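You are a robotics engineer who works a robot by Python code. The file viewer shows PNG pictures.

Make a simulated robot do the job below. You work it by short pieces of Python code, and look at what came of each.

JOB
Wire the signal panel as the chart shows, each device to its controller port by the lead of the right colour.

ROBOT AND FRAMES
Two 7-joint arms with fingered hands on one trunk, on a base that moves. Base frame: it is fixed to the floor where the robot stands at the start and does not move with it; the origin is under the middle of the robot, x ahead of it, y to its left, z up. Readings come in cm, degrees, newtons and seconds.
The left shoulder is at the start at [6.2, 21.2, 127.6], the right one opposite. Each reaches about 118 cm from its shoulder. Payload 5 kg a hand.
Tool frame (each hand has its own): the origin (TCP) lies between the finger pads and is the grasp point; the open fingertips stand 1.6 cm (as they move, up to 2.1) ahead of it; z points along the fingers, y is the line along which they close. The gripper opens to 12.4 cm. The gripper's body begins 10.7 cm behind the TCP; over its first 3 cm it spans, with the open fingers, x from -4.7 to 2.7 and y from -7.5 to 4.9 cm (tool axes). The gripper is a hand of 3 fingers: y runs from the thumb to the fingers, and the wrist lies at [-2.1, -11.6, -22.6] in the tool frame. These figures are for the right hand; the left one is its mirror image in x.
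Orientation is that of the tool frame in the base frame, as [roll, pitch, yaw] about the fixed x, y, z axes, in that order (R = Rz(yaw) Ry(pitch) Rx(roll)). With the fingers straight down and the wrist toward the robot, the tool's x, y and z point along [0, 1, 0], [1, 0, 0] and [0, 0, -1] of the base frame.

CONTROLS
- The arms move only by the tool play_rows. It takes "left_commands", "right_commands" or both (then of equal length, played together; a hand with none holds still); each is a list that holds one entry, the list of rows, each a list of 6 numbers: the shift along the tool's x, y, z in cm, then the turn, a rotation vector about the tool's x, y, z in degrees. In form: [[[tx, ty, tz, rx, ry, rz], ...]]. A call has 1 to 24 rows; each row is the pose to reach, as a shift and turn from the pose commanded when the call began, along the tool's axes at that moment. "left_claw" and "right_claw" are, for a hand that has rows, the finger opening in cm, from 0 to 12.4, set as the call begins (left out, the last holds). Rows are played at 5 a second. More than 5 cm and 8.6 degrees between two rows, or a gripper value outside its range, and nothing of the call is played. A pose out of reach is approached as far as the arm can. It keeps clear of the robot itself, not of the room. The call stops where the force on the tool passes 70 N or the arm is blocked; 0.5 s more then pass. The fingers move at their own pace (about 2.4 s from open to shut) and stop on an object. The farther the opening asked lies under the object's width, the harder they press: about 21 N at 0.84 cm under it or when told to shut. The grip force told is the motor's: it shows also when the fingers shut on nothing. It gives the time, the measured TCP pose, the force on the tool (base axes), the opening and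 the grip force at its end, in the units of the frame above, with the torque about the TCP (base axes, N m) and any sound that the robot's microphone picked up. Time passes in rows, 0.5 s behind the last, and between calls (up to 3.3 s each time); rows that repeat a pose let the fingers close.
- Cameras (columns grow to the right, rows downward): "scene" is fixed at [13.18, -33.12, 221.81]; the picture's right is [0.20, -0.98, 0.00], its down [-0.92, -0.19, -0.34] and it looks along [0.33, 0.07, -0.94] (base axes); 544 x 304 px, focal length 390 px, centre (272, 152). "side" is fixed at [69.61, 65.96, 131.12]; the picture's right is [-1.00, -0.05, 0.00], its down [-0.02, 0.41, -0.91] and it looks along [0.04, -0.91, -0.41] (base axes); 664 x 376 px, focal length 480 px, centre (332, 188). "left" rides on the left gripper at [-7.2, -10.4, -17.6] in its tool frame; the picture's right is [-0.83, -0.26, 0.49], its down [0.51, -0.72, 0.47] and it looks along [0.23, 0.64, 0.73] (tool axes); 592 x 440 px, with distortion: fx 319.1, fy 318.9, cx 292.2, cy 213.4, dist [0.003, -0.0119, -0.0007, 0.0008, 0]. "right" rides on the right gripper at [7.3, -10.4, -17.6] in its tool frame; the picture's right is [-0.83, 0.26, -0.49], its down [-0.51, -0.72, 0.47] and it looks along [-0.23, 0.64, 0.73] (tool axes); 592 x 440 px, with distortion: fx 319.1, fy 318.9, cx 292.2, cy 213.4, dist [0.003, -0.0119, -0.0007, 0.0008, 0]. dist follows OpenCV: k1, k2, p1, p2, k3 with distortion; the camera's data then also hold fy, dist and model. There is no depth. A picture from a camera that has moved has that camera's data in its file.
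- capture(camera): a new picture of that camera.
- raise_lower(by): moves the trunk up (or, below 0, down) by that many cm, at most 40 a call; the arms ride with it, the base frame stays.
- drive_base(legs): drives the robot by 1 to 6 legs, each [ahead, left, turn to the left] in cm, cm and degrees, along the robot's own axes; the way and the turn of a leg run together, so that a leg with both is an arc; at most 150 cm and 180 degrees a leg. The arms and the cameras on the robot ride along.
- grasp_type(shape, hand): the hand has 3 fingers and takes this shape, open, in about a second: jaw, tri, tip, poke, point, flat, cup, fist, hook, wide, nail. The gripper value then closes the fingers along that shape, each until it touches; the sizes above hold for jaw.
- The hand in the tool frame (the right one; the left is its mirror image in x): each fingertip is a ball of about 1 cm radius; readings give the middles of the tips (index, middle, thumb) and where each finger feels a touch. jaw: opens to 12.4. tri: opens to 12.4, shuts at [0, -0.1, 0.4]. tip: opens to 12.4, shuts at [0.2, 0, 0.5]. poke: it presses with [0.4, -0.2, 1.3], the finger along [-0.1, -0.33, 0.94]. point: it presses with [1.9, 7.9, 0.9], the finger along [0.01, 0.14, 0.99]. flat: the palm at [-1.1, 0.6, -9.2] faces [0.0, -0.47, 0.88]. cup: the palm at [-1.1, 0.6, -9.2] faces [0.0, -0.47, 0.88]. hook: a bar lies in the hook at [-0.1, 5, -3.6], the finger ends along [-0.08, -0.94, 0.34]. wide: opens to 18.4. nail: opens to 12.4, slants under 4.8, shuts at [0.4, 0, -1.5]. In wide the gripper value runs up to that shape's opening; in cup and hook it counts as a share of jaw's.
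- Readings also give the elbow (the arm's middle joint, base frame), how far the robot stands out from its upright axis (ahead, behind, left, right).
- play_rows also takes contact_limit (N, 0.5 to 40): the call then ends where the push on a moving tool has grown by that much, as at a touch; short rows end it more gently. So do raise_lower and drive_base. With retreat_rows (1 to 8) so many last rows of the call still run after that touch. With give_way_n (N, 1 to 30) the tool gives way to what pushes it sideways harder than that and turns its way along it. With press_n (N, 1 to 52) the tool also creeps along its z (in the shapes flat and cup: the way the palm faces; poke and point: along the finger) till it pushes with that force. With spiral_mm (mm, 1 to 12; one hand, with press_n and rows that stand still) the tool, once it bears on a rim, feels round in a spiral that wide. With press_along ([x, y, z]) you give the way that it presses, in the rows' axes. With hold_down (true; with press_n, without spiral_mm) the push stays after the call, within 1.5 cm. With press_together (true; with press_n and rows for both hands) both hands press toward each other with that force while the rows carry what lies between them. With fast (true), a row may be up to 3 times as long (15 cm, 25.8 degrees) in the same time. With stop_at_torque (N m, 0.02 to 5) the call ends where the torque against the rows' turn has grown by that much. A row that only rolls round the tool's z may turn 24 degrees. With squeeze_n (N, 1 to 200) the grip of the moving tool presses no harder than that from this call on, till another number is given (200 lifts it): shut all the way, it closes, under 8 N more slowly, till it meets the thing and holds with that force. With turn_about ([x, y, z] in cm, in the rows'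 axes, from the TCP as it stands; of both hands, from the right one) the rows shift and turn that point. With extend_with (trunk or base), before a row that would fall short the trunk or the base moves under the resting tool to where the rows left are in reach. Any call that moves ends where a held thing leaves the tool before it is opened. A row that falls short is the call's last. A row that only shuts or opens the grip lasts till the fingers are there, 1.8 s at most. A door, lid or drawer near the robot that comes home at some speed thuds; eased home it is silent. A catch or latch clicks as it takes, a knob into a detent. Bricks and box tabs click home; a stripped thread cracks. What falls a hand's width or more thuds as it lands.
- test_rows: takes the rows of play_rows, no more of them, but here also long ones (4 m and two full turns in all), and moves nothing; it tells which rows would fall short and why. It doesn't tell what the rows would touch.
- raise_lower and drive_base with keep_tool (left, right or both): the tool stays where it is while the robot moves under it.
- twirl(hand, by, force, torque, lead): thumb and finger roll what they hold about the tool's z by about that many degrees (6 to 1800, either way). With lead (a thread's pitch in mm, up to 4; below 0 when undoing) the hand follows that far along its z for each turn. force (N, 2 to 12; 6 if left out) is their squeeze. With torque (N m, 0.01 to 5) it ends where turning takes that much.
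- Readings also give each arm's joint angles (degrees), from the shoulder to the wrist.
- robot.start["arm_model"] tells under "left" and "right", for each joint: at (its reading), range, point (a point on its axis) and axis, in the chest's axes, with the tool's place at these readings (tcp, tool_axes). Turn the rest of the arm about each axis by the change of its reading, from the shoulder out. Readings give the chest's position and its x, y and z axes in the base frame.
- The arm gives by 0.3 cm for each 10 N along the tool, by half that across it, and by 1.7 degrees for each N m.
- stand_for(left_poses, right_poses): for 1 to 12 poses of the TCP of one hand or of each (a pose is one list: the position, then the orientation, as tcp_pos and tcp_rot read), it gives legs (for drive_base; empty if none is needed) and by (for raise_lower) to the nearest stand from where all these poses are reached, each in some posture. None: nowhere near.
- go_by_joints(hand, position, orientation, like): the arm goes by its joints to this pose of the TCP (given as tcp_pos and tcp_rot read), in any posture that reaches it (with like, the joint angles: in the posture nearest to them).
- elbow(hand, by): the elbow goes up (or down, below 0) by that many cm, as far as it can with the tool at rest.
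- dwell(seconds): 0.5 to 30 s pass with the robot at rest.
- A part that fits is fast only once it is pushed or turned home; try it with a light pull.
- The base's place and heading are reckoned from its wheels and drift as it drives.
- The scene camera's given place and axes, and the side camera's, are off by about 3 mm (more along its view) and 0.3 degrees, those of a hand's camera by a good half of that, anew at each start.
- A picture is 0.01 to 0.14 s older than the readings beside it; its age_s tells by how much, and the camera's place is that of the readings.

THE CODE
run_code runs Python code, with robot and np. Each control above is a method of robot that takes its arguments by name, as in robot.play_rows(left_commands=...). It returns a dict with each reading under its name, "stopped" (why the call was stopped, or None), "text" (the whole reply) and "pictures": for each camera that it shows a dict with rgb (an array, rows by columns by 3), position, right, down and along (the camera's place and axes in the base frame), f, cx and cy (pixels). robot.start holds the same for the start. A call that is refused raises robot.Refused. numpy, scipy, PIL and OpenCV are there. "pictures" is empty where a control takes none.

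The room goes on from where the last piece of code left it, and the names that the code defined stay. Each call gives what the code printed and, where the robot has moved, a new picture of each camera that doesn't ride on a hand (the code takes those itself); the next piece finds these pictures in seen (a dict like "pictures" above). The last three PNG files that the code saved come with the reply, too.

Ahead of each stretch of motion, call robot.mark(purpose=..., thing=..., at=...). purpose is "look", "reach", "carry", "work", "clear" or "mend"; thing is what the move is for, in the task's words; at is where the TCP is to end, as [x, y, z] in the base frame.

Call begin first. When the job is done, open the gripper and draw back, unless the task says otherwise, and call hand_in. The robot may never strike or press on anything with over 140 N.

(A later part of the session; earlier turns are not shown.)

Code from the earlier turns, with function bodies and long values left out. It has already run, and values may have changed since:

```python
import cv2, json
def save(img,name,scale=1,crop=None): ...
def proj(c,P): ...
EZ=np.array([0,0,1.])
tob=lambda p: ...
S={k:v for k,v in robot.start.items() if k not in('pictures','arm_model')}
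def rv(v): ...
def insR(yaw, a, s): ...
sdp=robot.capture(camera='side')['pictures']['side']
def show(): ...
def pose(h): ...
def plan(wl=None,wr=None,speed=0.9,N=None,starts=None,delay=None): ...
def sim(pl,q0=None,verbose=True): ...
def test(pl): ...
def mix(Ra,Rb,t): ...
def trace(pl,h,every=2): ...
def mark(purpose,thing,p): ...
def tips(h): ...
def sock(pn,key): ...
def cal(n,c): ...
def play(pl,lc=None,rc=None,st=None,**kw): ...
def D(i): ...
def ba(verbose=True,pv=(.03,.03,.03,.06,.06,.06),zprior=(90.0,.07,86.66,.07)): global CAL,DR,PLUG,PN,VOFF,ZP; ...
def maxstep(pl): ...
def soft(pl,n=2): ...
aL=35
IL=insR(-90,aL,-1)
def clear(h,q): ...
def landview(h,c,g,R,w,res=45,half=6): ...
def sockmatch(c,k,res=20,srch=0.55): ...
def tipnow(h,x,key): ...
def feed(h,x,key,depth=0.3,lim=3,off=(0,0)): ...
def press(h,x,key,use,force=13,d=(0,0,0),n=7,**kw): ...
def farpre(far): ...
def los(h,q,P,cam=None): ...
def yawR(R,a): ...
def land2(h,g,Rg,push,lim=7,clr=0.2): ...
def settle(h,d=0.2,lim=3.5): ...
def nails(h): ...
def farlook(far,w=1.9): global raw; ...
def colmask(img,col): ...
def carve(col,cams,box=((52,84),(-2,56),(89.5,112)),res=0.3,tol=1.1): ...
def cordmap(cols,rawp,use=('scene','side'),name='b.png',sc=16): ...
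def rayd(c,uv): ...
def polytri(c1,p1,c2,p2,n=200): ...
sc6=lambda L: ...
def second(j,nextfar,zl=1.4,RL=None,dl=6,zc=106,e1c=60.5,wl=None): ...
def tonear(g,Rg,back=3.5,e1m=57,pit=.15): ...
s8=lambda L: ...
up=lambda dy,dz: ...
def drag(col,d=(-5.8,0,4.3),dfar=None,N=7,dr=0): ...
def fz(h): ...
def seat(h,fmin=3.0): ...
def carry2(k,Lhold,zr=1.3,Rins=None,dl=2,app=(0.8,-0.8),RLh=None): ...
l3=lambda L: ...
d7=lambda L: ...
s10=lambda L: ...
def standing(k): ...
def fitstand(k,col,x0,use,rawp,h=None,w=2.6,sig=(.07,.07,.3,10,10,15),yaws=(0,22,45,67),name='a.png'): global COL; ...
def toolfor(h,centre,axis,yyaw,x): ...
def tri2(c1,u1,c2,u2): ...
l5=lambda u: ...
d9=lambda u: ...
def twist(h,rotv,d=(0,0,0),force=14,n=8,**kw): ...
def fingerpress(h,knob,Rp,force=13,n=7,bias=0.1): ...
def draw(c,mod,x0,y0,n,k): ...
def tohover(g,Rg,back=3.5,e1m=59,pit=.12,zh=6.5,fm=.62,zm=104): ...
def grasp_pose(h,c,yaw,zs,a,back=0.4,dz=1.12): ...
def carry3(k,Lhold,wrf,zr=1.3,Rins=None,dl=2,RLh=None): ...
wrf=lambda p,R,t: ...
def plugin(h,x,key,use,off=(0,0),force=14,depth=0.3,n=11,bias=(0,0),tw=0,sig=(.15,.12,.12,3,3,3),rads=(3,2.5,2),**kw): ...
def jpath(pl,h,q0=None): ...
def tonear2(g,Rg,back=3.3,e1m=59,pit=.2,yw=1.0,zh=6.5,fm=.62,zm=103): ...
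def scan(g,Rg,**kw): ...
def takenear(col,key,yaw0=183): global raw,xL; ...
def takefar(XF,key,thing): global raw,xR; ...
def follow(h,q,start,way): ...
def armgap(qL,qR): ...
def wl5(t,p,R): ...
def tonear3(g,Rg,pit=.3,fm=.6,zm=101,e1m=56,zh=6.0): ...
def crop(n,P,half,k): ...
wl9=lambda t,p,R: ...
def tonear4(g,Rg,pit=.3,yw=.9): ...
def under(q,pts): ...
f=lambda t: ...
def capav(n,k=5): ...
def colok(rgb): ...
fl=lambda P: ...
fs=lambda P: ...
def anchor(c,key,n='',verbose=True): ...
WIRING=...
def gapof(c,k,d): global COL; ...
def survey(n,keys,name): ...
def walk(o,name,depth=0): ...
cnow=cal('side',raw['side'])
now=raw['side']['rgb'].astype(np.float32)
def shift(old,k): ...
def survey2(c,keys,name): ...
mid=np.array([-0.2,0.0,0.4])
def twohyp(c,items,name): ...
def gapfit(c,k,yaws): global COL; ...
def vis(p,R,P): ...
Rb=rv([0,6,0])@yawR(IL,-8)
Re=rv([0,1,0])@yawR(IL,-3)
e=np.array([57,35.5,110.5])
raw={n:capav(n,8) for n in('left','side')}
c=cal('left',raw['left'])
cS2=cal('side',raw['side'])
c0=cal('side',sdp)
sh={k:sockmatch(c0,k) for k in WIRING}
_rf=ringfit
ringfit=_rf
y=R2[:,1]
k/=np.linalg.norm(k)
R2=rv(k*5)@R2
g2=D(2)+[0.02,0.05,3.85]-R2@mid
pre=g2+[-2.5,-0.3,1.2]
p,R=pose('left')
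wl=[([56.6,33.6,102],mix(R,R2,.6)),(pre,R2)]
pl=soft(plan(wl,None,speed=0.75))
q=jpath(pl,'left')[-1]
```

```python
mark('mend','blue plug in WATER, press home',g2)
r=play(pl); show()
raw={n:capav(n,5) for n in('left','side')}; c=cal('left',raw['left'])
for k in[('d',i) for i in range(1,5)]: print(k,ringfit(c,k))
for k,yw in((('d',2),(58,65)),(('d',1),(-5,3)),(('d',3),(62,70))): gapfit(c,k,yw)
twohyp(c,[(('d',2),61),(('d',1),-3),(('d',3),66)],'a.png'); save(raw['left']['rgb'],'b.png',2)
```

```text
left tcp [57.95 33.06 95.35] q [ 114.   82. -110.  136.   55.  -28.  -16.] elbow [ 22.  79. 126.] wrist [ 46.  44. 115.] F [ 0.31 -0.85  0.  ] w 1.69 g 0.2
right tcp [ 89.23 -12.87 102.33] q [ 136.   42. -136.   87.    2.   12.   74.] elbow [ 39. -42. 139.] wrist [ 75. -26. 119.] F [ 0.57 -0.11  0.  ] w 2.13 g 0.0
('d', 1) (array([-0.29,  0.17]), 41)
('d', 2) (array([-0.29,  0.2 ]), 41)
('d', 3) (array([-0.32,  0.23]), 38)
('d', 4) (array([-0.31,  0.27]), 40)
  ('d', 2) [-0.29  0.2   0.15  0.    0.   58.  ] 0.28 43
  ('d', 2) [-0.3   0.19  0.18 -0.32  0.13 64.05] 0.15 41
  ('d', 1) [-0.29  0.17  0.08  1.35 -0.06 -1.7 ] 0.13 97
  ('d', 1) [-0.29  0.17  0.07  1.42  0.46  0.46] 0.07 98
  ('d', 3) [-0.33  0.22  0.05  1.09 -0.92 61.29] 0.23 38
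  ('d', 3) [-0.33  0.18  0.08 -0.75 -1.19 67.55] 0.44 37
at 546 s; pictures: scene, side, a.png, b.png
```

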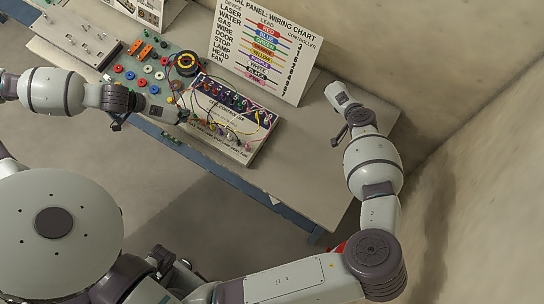

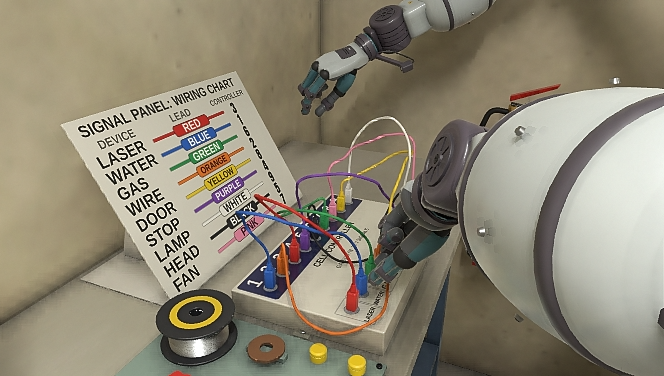

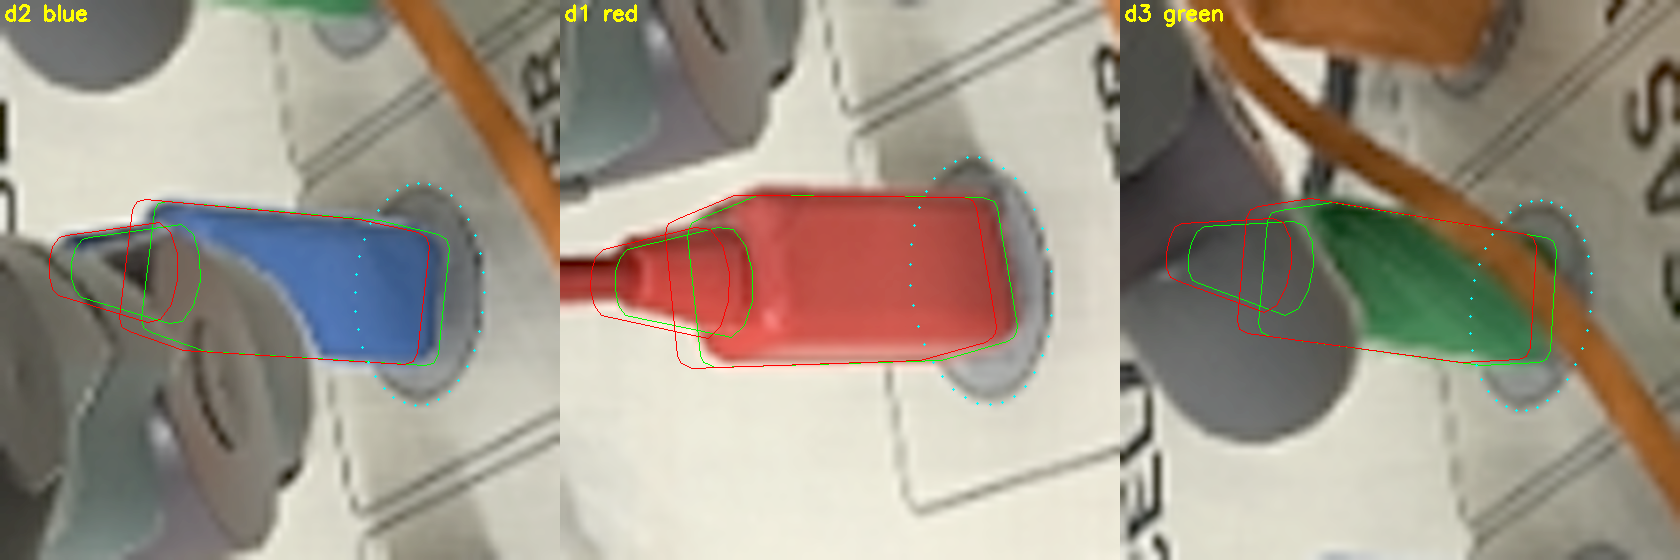

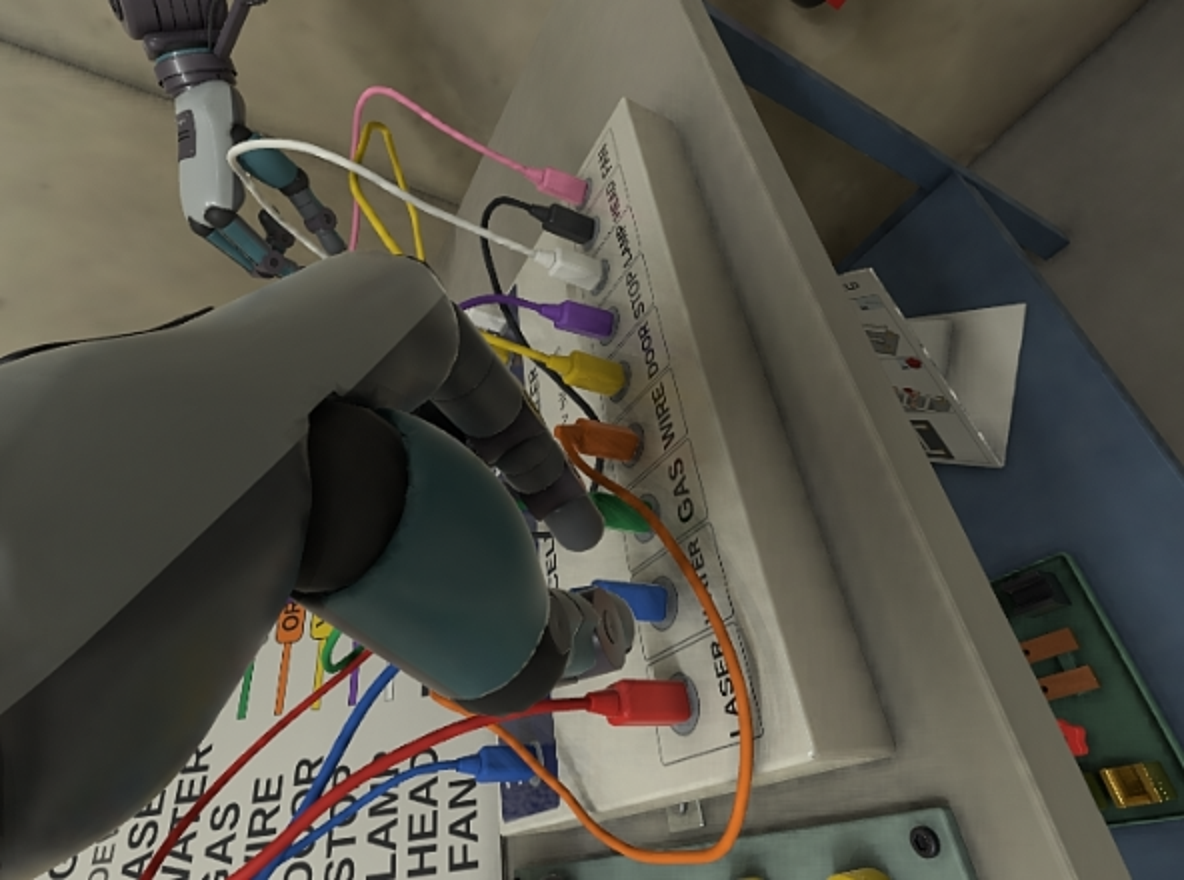

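```python
st={'left':(pre,R2)}
r=play({'left':[(pre+(g2-pre)*np.array([t,min(1,t*1.3),t]),R2) for t in(.25,.5,.75,.93,1)]},st=st,contact_limit=3); print(pose('left')[0],tips('left')[[0,2]]-D(2),S.get('left_touch'))
if not r['stopped']:
    p,R=pose('left'); r=play({'left':[(p,R)]*3},lc=0.0,squeeze_n=10); t=S.get('left_touch'); print(S['left_fingertips'],t,tob(S['left_wrist_force']),S['left_finger_force'],tips('left')[[0,2]]-D(2))
raw={n:capav(n,4) for n in('left','side')}; c=cal('left',raw['left']); print(ringfit(c,('d',2))); gapfit(c,('d',2),(60,))
twohyp(c,[(('d',2),61),(('d',1),-3),(('d',3),66)],'a.png'); save(crop('side',D(2)+[0,0,3],40,800),'b.png')
```

```text
[60.61 33.26 94.22] [[ 0.25 -1.61  3.86]
 [-0.25  2.22  3.73]] None
[[-0.32, 1.29, 0.57], [1.2, -0.4, -6.14], [-0.01, -1.03, 0.36]] [[-0.29, 0.75, 0.85], None, [-0.2, -0.16, 0.6]] [-1.01 -1.01  2.7 ] 6.1 [[ 0.06 -1.17  3.78]
 [-0.19  1.16  3.96]]
(array([-0.05, -0.  ]), 40)
  ('d', 2) [-0.05 -0.    0.15  0.81 -0.72 59.94] 0.16 70
at 549 s; pictures: scene, side, a.png, b.png
```

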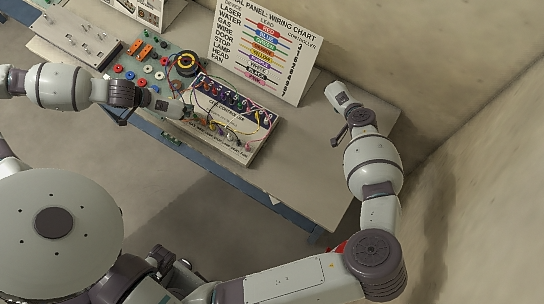

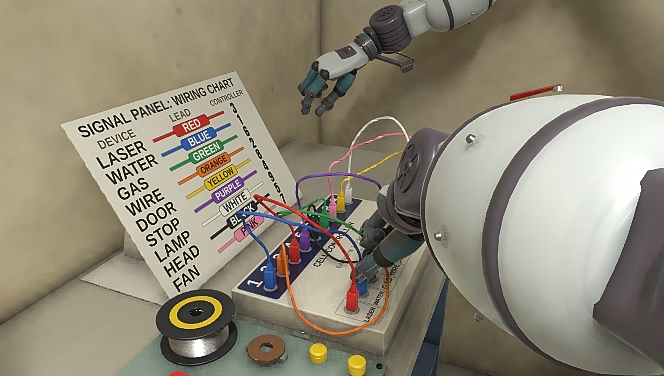

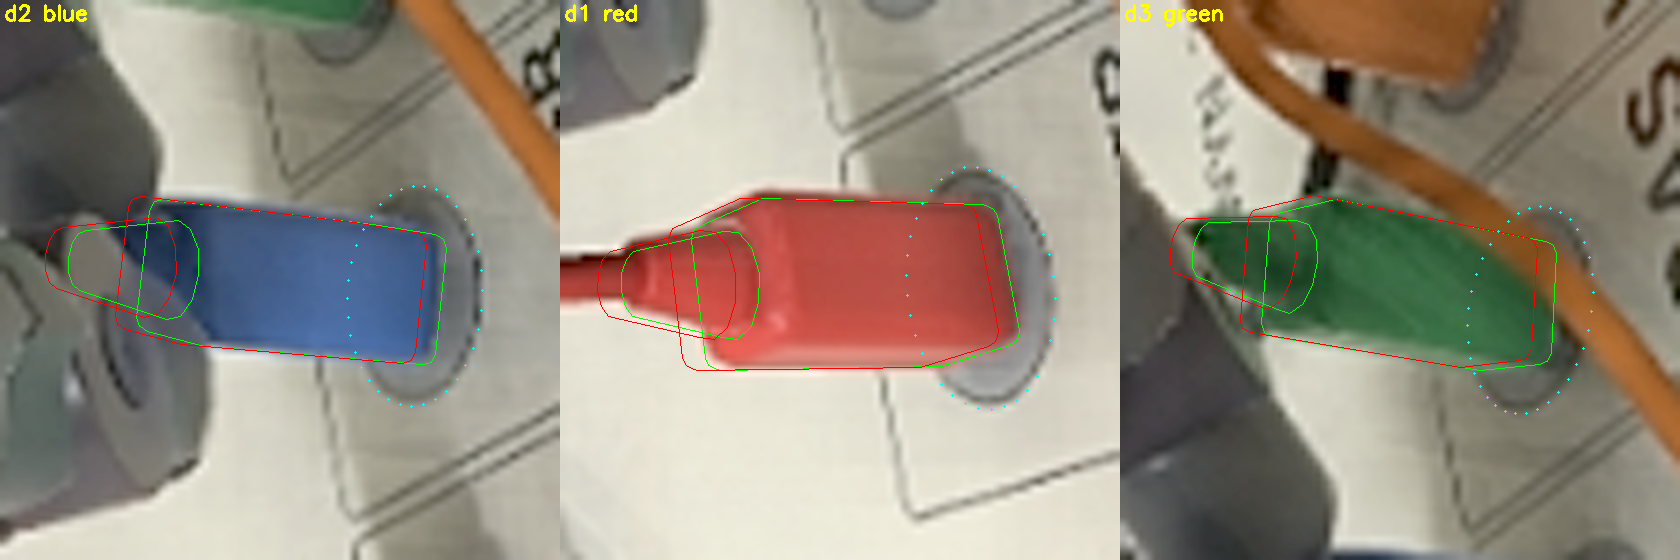

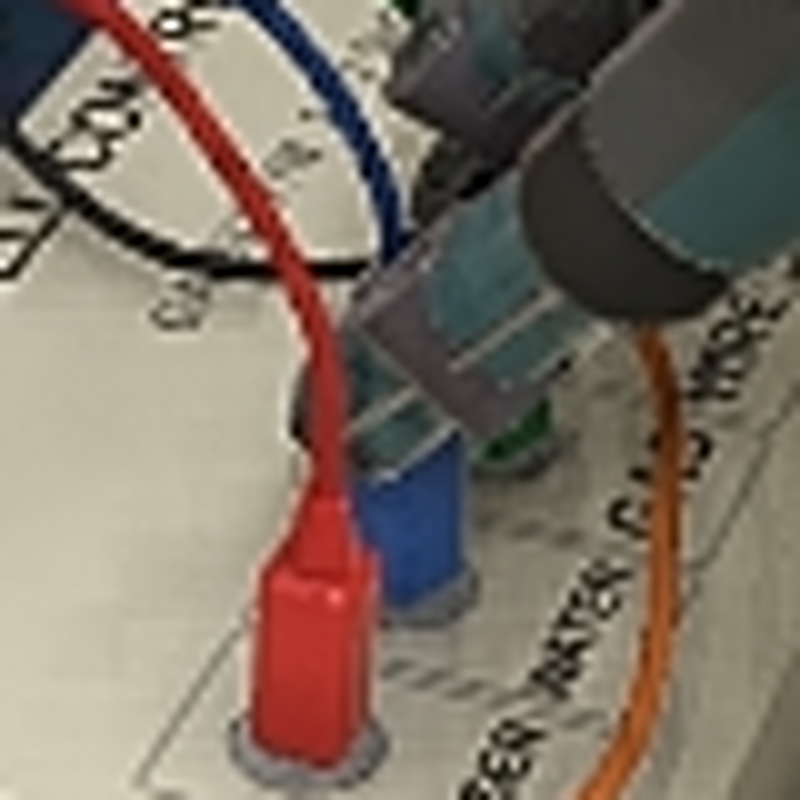

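```python
r=twist('left',(0,0,0),d=(0.05,0.08,-0.3),force=18,n=8,squeeze_n=19)
raw={n:capav(n,4) for n in('left','side')}; c=cal('left',raw['left']); gapfit(c,('d',2),(58,64))
twohyp(c,[(('d',2),61),(('d',1),-3),(('d',3),66)],'a.png')
```

```text
['time_s: 550.9']
tcp [60.68 33.13 94.13] F [-0.42 -0.9  18.9 ] T [-0.18 -0.02  0.02] g 18.9 [[-0.32, 1.29, 0.57], [1.12, -0.26, -6.98], [0.18, -0.81, 0.32]] [[-0.31, 0.7, 0.77], None, [0.01, -0.04, 0.53]]
  ('d', 2) [ 0.13 -0.05  0.18  1.14 -0.8  58.66] 0.14 65
  ('d', 2) [ 0.13 -0.03  0.19  1.93 -1.3  59.02] 0.28 63
at 551 s; pictures: scene, side, a.png
```

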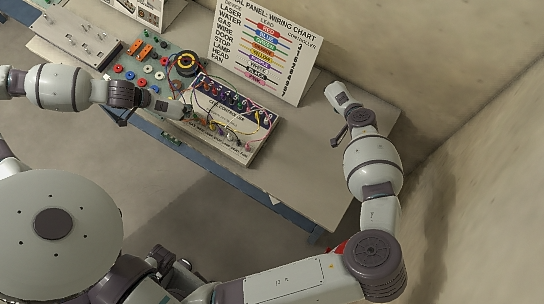

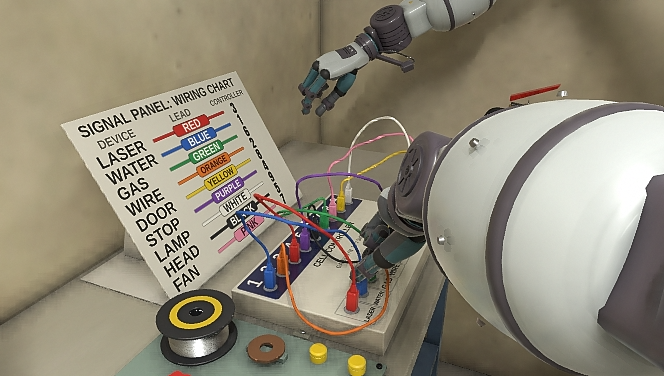

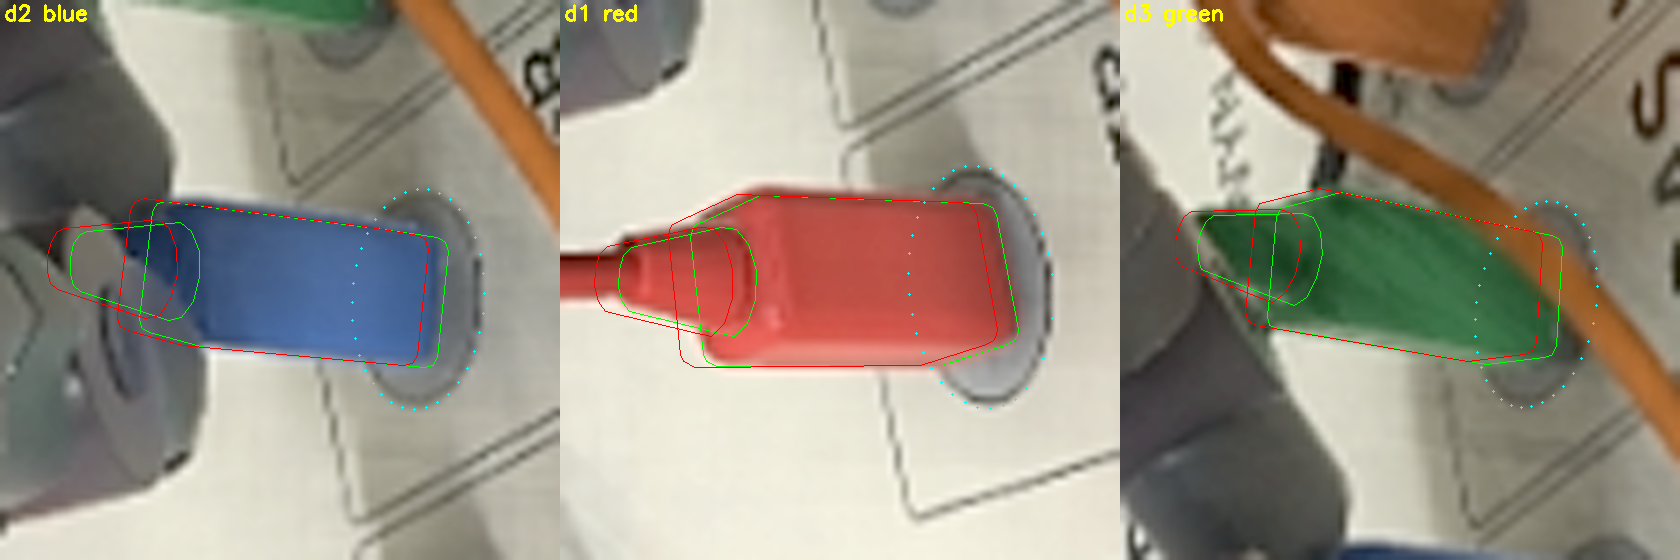

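```python
side0=raw['side']['rgb'].copy()
y=pose('left')[1][:,1]; k=np.cross(y,EZ); k/=np.linalg.norm(k)
r=twist('left',k*7,d=(0.0,0.1,-0.15),force=24,n=8,squeeze_n=20)
raw={n:capav(n,4) for n in('left','side')}; c=cal('left',raw['left']); gapfit(c,('d',2),(58,64))
twohyp(c,[(('d',2),61),(('d',1),-3),(('d',3),66)],'a.png')
u=proj(cnow,D(2))[0].astype(int); f=lambda im:cv2.resize(im[u[1]-22:u[1]+10,u[0]-16:u[0]+16].astype(np.uint8),(512,512),interpolation=cv2.INTER_CUBIC)
save(np.hstack([f(now),f(side0),f(raw['side']['rgb'])]),'b.png')
```

```text
['time_s: 552.6']
tcp [60.25 32.91 93.38] F [-9.11 -0.99 22.5 ] T [-0.21 -0.02  0.04] g 20.6 [[-0.61, 0.99, 0.43], [1.12, -0.26, -6.98], [1.43, -0.49, 0.04]] [[-0.18, 0.47, 0.52], None, [1.01, 0.01, 0.18]]
  ('d', 2) [-0.2  -0.03  0.3  -0.92  0.79 57.15] 0.13 46
  ('d', 2) [-0.21 -0.04  0.31 -2.72  1.15 67.04] 0.22 45
at 553 s; pictures: scene, side, a.png, b.png
```

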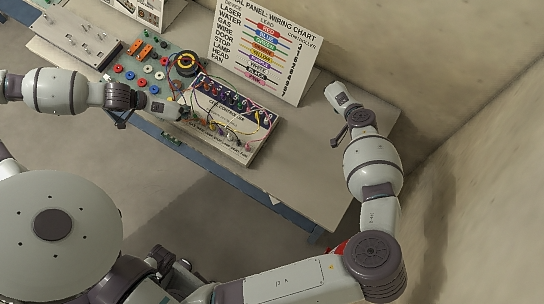

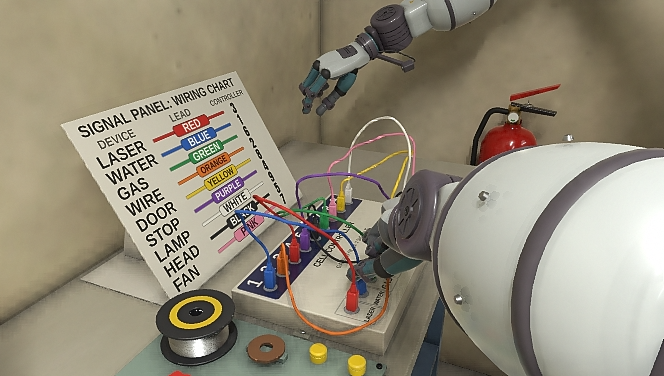

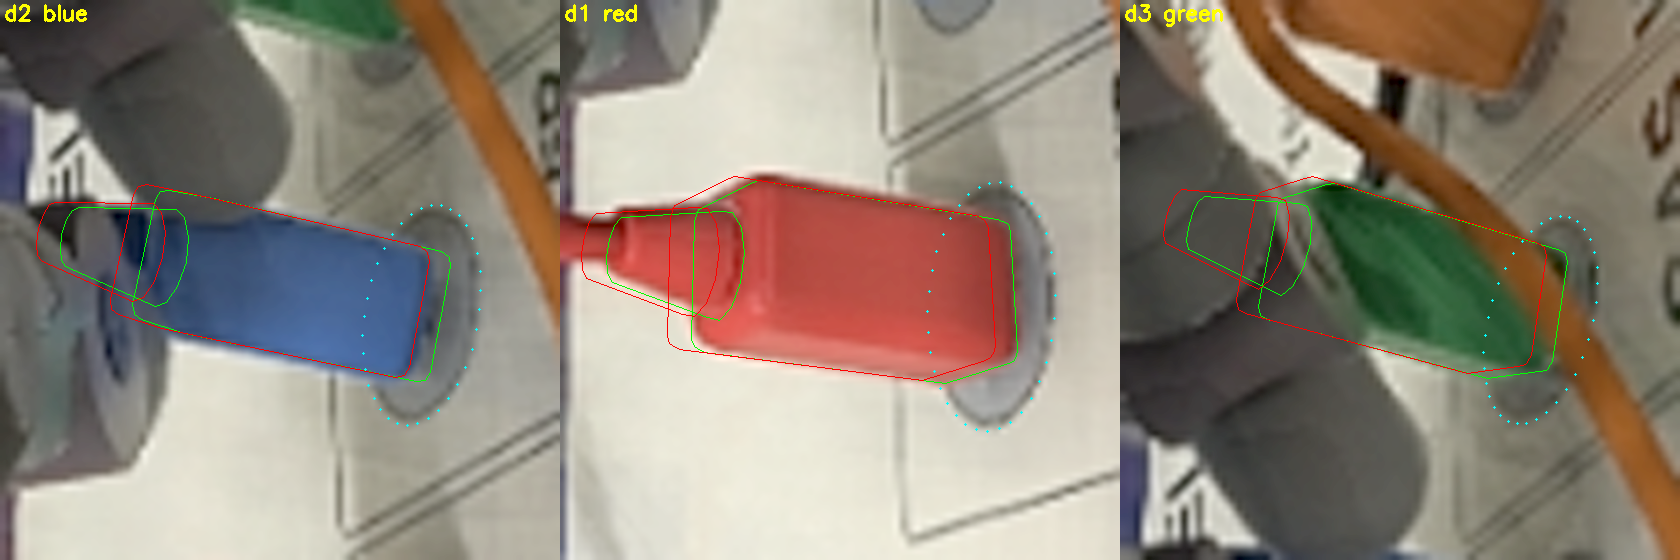

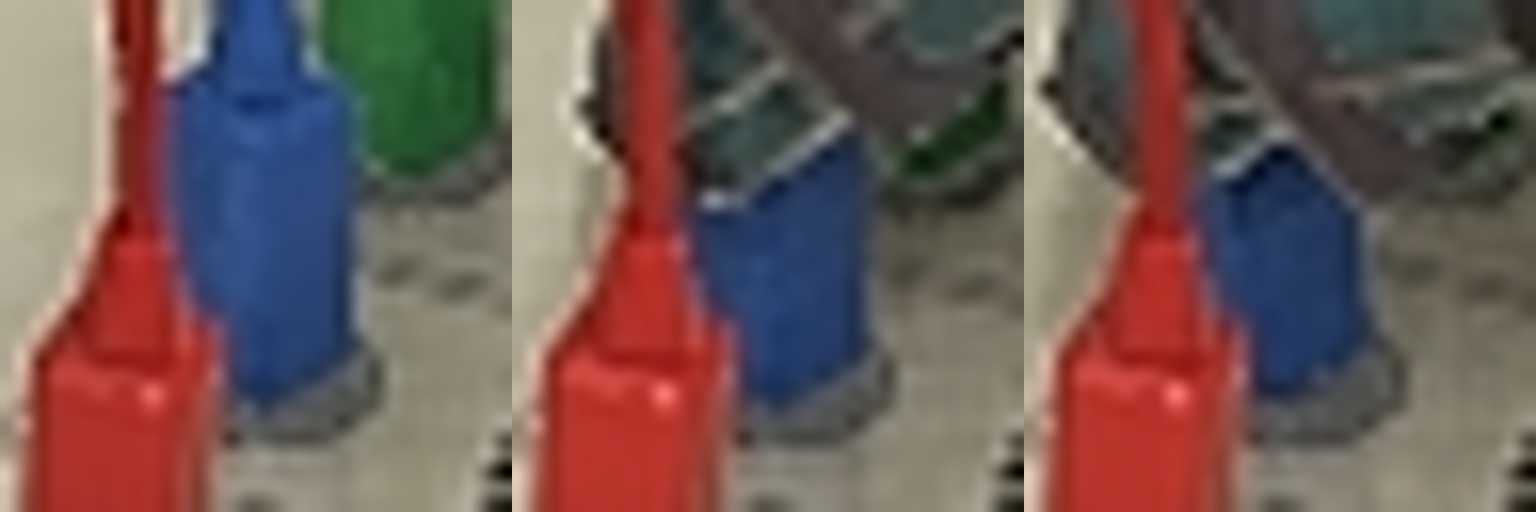

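```python
p,R=pose('left'); R3=insR(-66,aL,-1); y=R3[:,1]; k=np.cross(y,EZ); k/=np.linalg.norm(k); R3=rv(k*4)@R3
hov=D(2)+[0,0,4.0]-R3@mid; print(hov-p)
off=np.array([-0.25,0,0.85])   # the commanded pose lies this far beyond the measured one under the load
mark('mend','blue plug in WATER, grip anew',hov-[0,0,1.5])
rows=[(p+off*0.6,R),(p+off+[0,0,0.4],R),(p+off+(hov-p)*0.5+[0,0,0.4],mix(R,R3,.33)),(p+off+(hov-p)*0.85+[0,0,0.2],mix(R,R3,.67)),(hov+off,R3),(hov+off,R3)]
print(maxstep({'left':rows})); r=play({'left':rows},lc=2.0); show(); print(S.get('left_touch'),tips('left')[[0,2]]-D(2))
raw={n:capav(n,4) for n in('left','side')}; c=cal('left',raw['left']); print([ringfit(c,('d',i)) for i in(1,2,3)]); gapfit(c,('d',2),(45,58,70))
twohyp(c,[(('d',2),61),(('d',1),-3),(('d',3),66)],'a.png'); save(np.hstack([crop('left',D(2)+[0,0,2],100,800),crop('side',D(2)+[0,0,3],40,800)]),'b.png')
```

```text
[0.41 0.14 1.04]
0.67
left tcp [60.88 33.43 94.12] q [ 102.   78. -101.  138.   26.  -40.   15.] elbow [ 25.  78. 124.] wrist [ 45.  41. 113.] F [-0.96 -2.91  1.1 ] w 2.09 g 0.1
right tcp [ 89.16 -12.84 102.5 ] q [ 136.   42. -136.   87.    2.   12.   74.] elbow [ 39. -42. 140.] wrist [ 75. -25. 119.] F [0.39 0.68 0.4 ] w 2.13 g 0.1
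[None, None, [-0.11, -3.18, 0.99]] [[ 1.13 -1.43  3.61]
 [-0.97  2.42  3.41]]
[(array([-0.07,  0.1 ]), 41), (array([-0.1 ,  0.13]), 41), (array([-0.1 ,  0.15]), 39)]
  ('d', 2) [-0.09  0.22  0.2   0.14  0.27 46.09] 0.5 65
  ('d', 2) [-0.09  0.2   0.26 -1.48  0.53 60.76] 0.4 75
  ('d', 2) [-0.1   0.09  0.29 -5.5  -0.5  63.08] 0.11 72
at 554 s; pictures: scene, side, a.png, b.png
```

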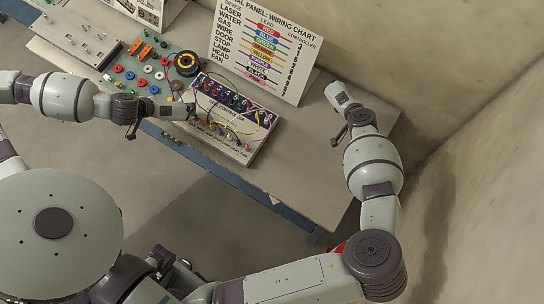

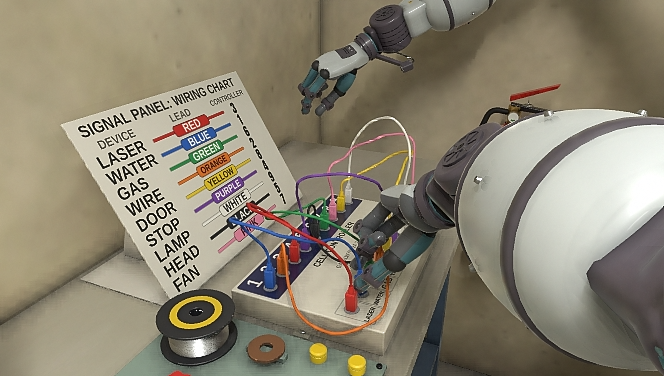

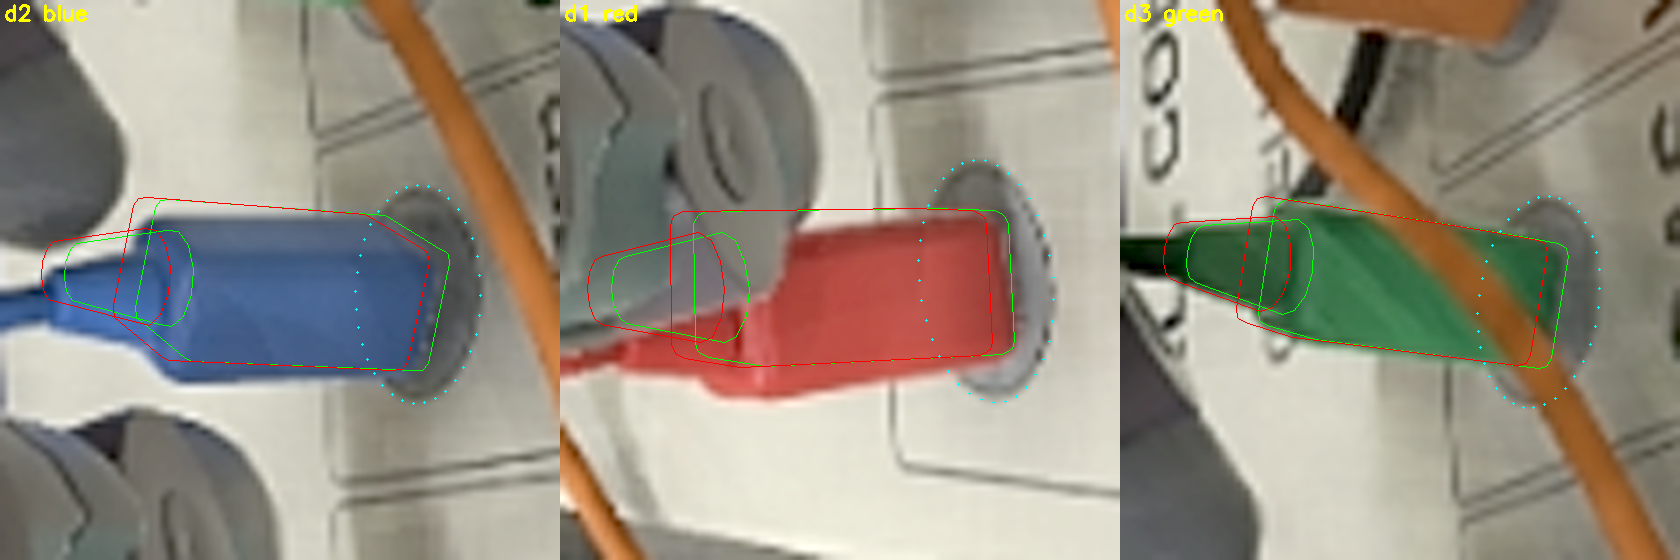

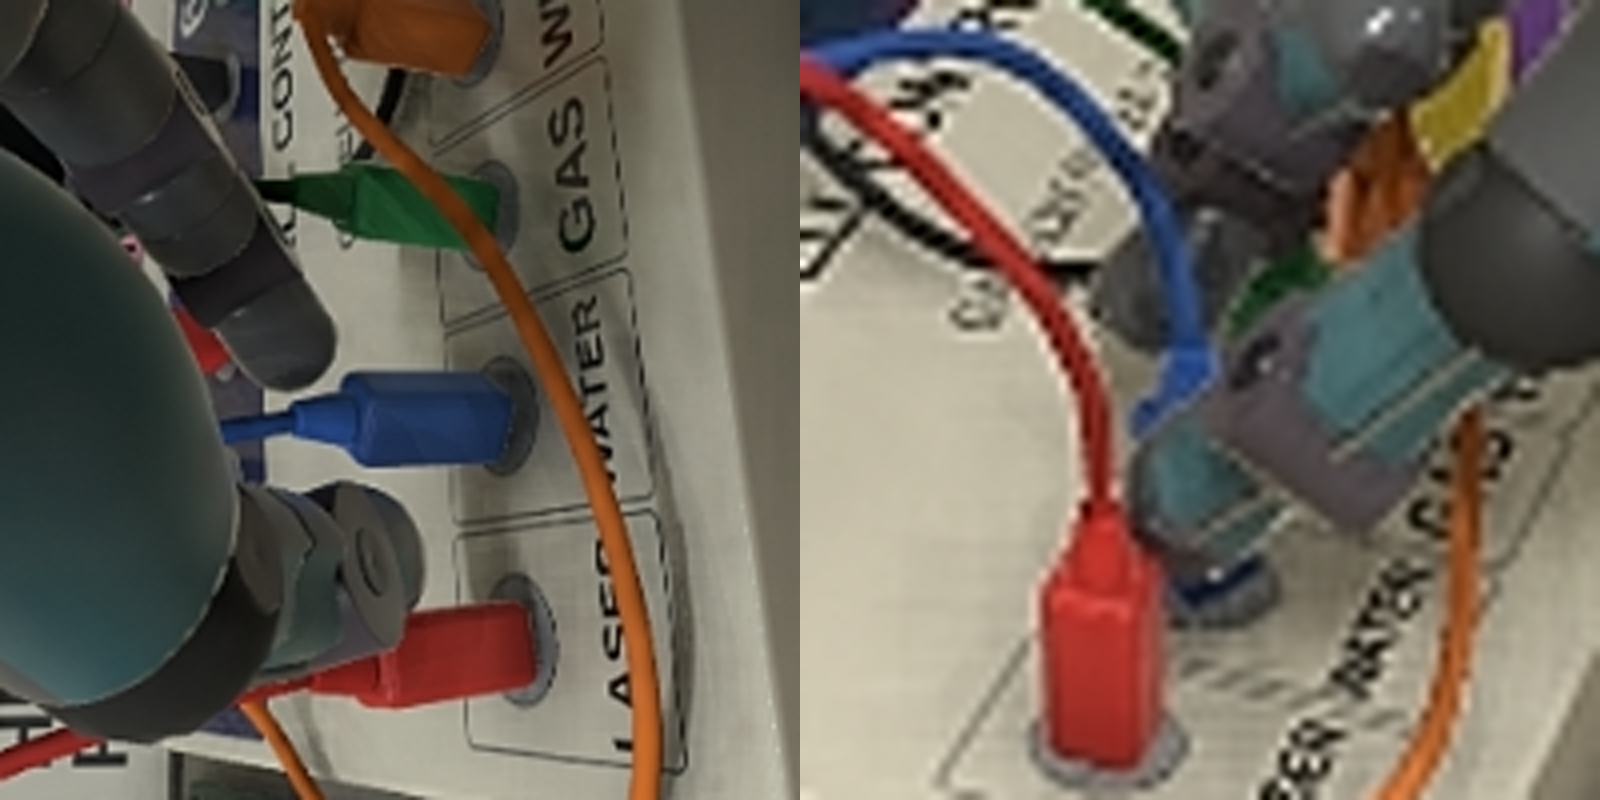

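```python
p,R=pose('left'); d=np.array([-0.22,-0.36,0])
r=play({'left':[(p+d*0.6,R),(p+d,R),(p+d,R)]}); print(tob(S['left_wrist_force']),S.get('left_touch'))
p,R=pose('left'); r=play({'left':[(p+[0,0,-z],R) for z in(.3,.6,.85,1.0)]},contact_limit=4); print(tob(S['left_wrist_force']),S.get('left_touch'),tips('left')[[0,2]]-D(2))
raw={n:capav(n,4) for n in('left','side')}; c=cal('left',raw['left']); print([ringfit(c,('d',i)) for i in(1,2,3)]); gapfit(c,('d',2),(58,70)); gapfit(c,('d',1),(0,))
twohyp(c,[(('d',2),61),(('d',1),-3),(('d',3),66)],'a.png'); save(np.hstack([crop('left',D(2)+[0,0,2],100,800),crop('side',D(2)+[0,0,3],40,800)]),'b.png')
```

```text
[-0.13  1.23  0.4 ] None
NOTE stopped in row 3 (left hand): the force on the tool changed by as much as was asked; the commanded pose now lies on the row's line, as far along as the tool got ["stopped in row 3 (left hand): the force on the tool changed by as much as was asked; the commanded pose now lies on the row's line, as far along as the tool got"]
[-0.39 -0.68  0.7 ] None [[ 1.03 -1.65  3.2 ]
 [-0.59  2.07  3.43]]
[(array([-0.04, -0.01]), 41), (array([-0.03, -0.02]), 41), (array([-0.02, -0.04]), 36)]
  ('d', 2) [-0.03  0.    0.26 -3.23  0.74 63.38] 0.19 62
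  ('d', 2) [-0.03 -0.03  0.33 -4.97 -0.97 61.91] 0.1 63
  ('d', 1) [-0.04  0.02  0.15 -3.82 -0.24  0.65] 0.22 58
at 557 s; pictures: scene, side, a.png, b.png
```

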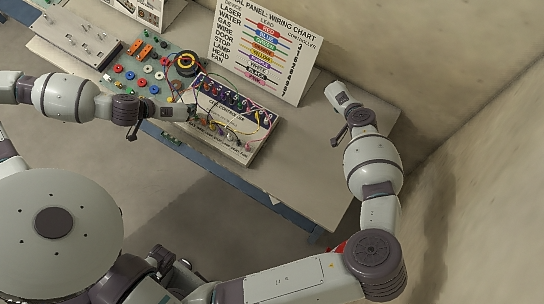

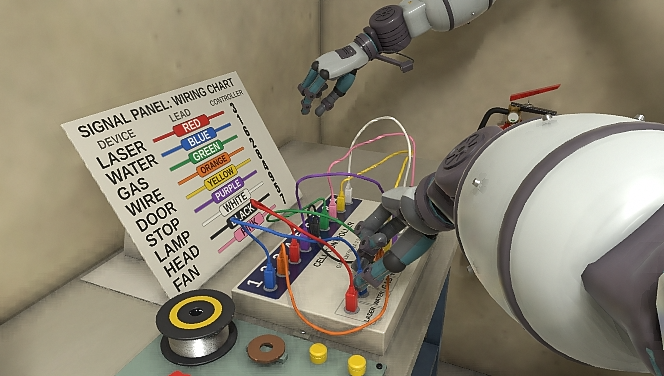

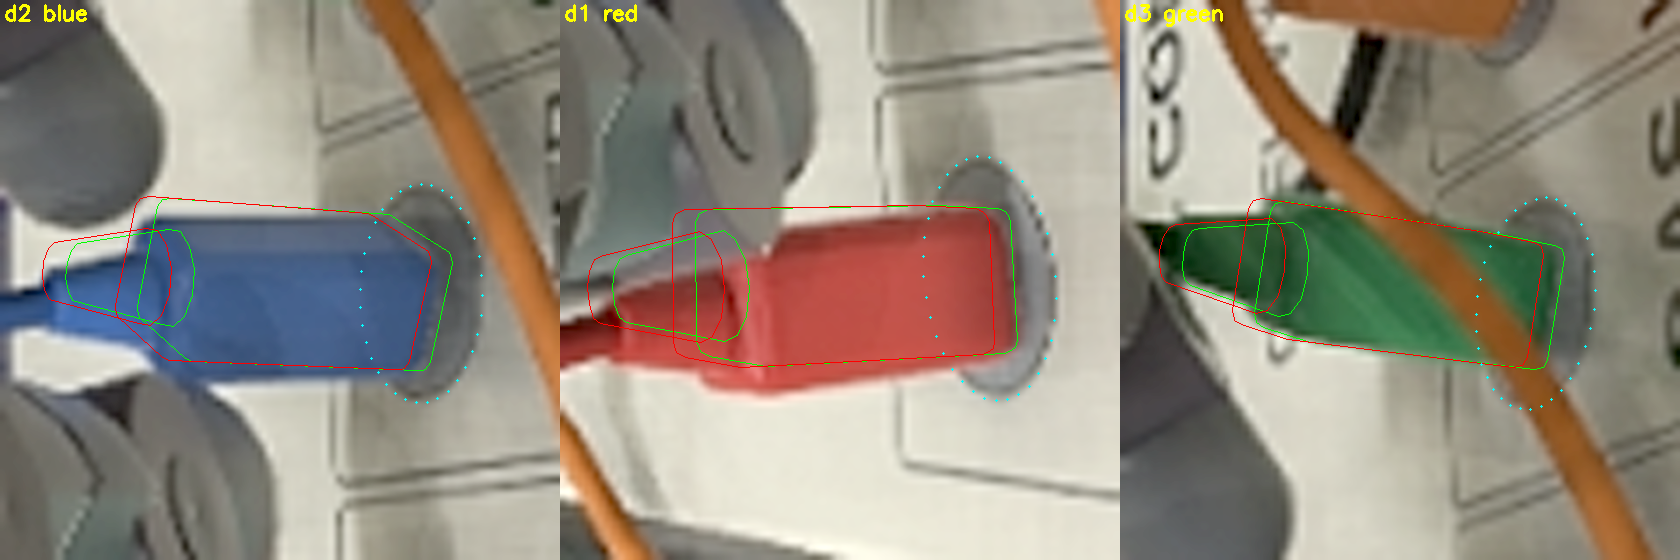

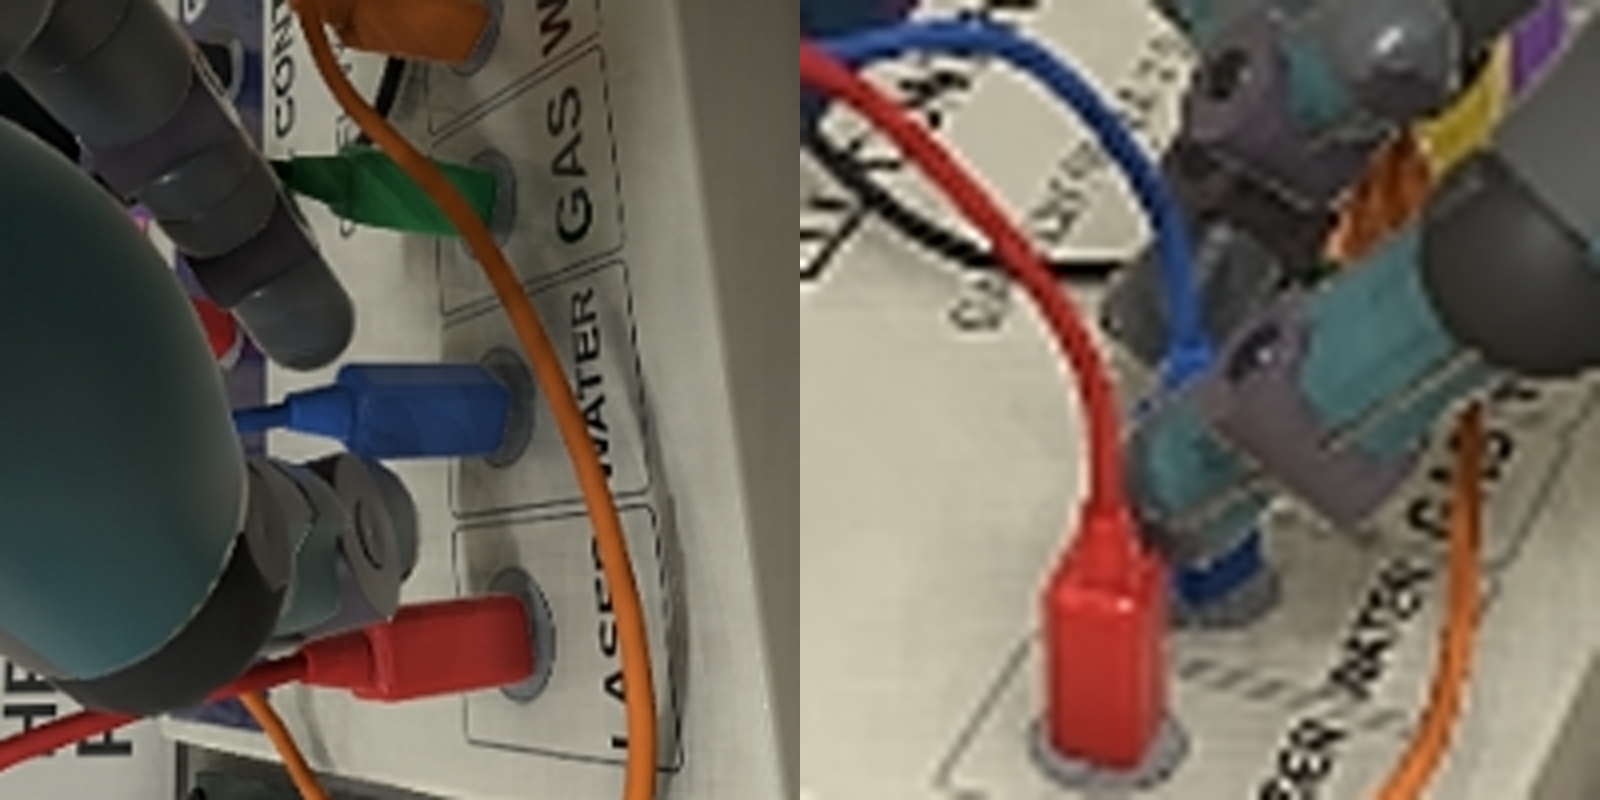

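```python
p,R=pose('left'); d=np.array([-0.28,-0.25,0])
r=play({'left':[(p+d*0.7,R),(p+d,R)]+[(p+d+[0,0,-z],R) for z in(.3,.6,.8)]},contact_limit=5); print(tob(S['left_wrist_force']),S.get('left_touch'),tips('left')[[0,2]]-D(2))
if not r['stopped']:
    p,R=pose('left'); r=play({'left':[(p,R)]*5},lc=0.0,squeeze_n=18); print(S['left_fingertips'],S.get('left_touch'),tob(S['left_wrist_force']),S['left_finger_force'],tips('left')[[0,2]]-D(2))
raw={n:capav(n,4) for n in('left','side')}; c=cal('left',raw['left']); print([ringfit(c,('d',i)) for i in(1,2,3)]); gapfit(c,('d',2),(20,40,60)); gapfit(c,('d',1),(0,))
twohyp(c,[(('d',2),61),(('d',1),-3),(('d',3),66)],'a.png'); save(np.hstack([crop('left',D(2)+[0,0,2],100,800),crop('side',D(2)+[0,0,3],40,800)]),'b.png')
```

```text
NOTE stopped in row 4 (left hand): the force on the tool changed by as much as was asked; the commanded pose now lies on the row's line, as far along as the tool got ["stopped in row 4 (left hand): the force on the tool changed by as much as was asked; the commanded pose now lies on the row's line, as far along as the tool got"]
[-0.53  2.04  0.7 ] [[-0.98, 3.68, -0.94], None, None] [[ 0.57 -1.87  3.26]
 [-0.95  1.79  3.37]]
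[(array([-0.01,  0.01]), 41), (array([-0.02,  0.01]), 40), (array([-0.03,  0.  ]), 38)]
  ('d', 2) [-0.01  0.11  0.15 -0.35  1.25 17.15] 0.32 56
  ('d', 2) [-0.01  0.09  0.17  0.09  0.01 40.45] 0.48 57
  ('d', 2) [-0.02  0.01  0.27 -3.57  0.58 58.42] 0.06 57
  ('d', 1) [-0.01  0.03  0.16 -4.15 -0.24  1.78] 0.2 75
at 558 s; pictures: scene, side, a.png, b.png
```

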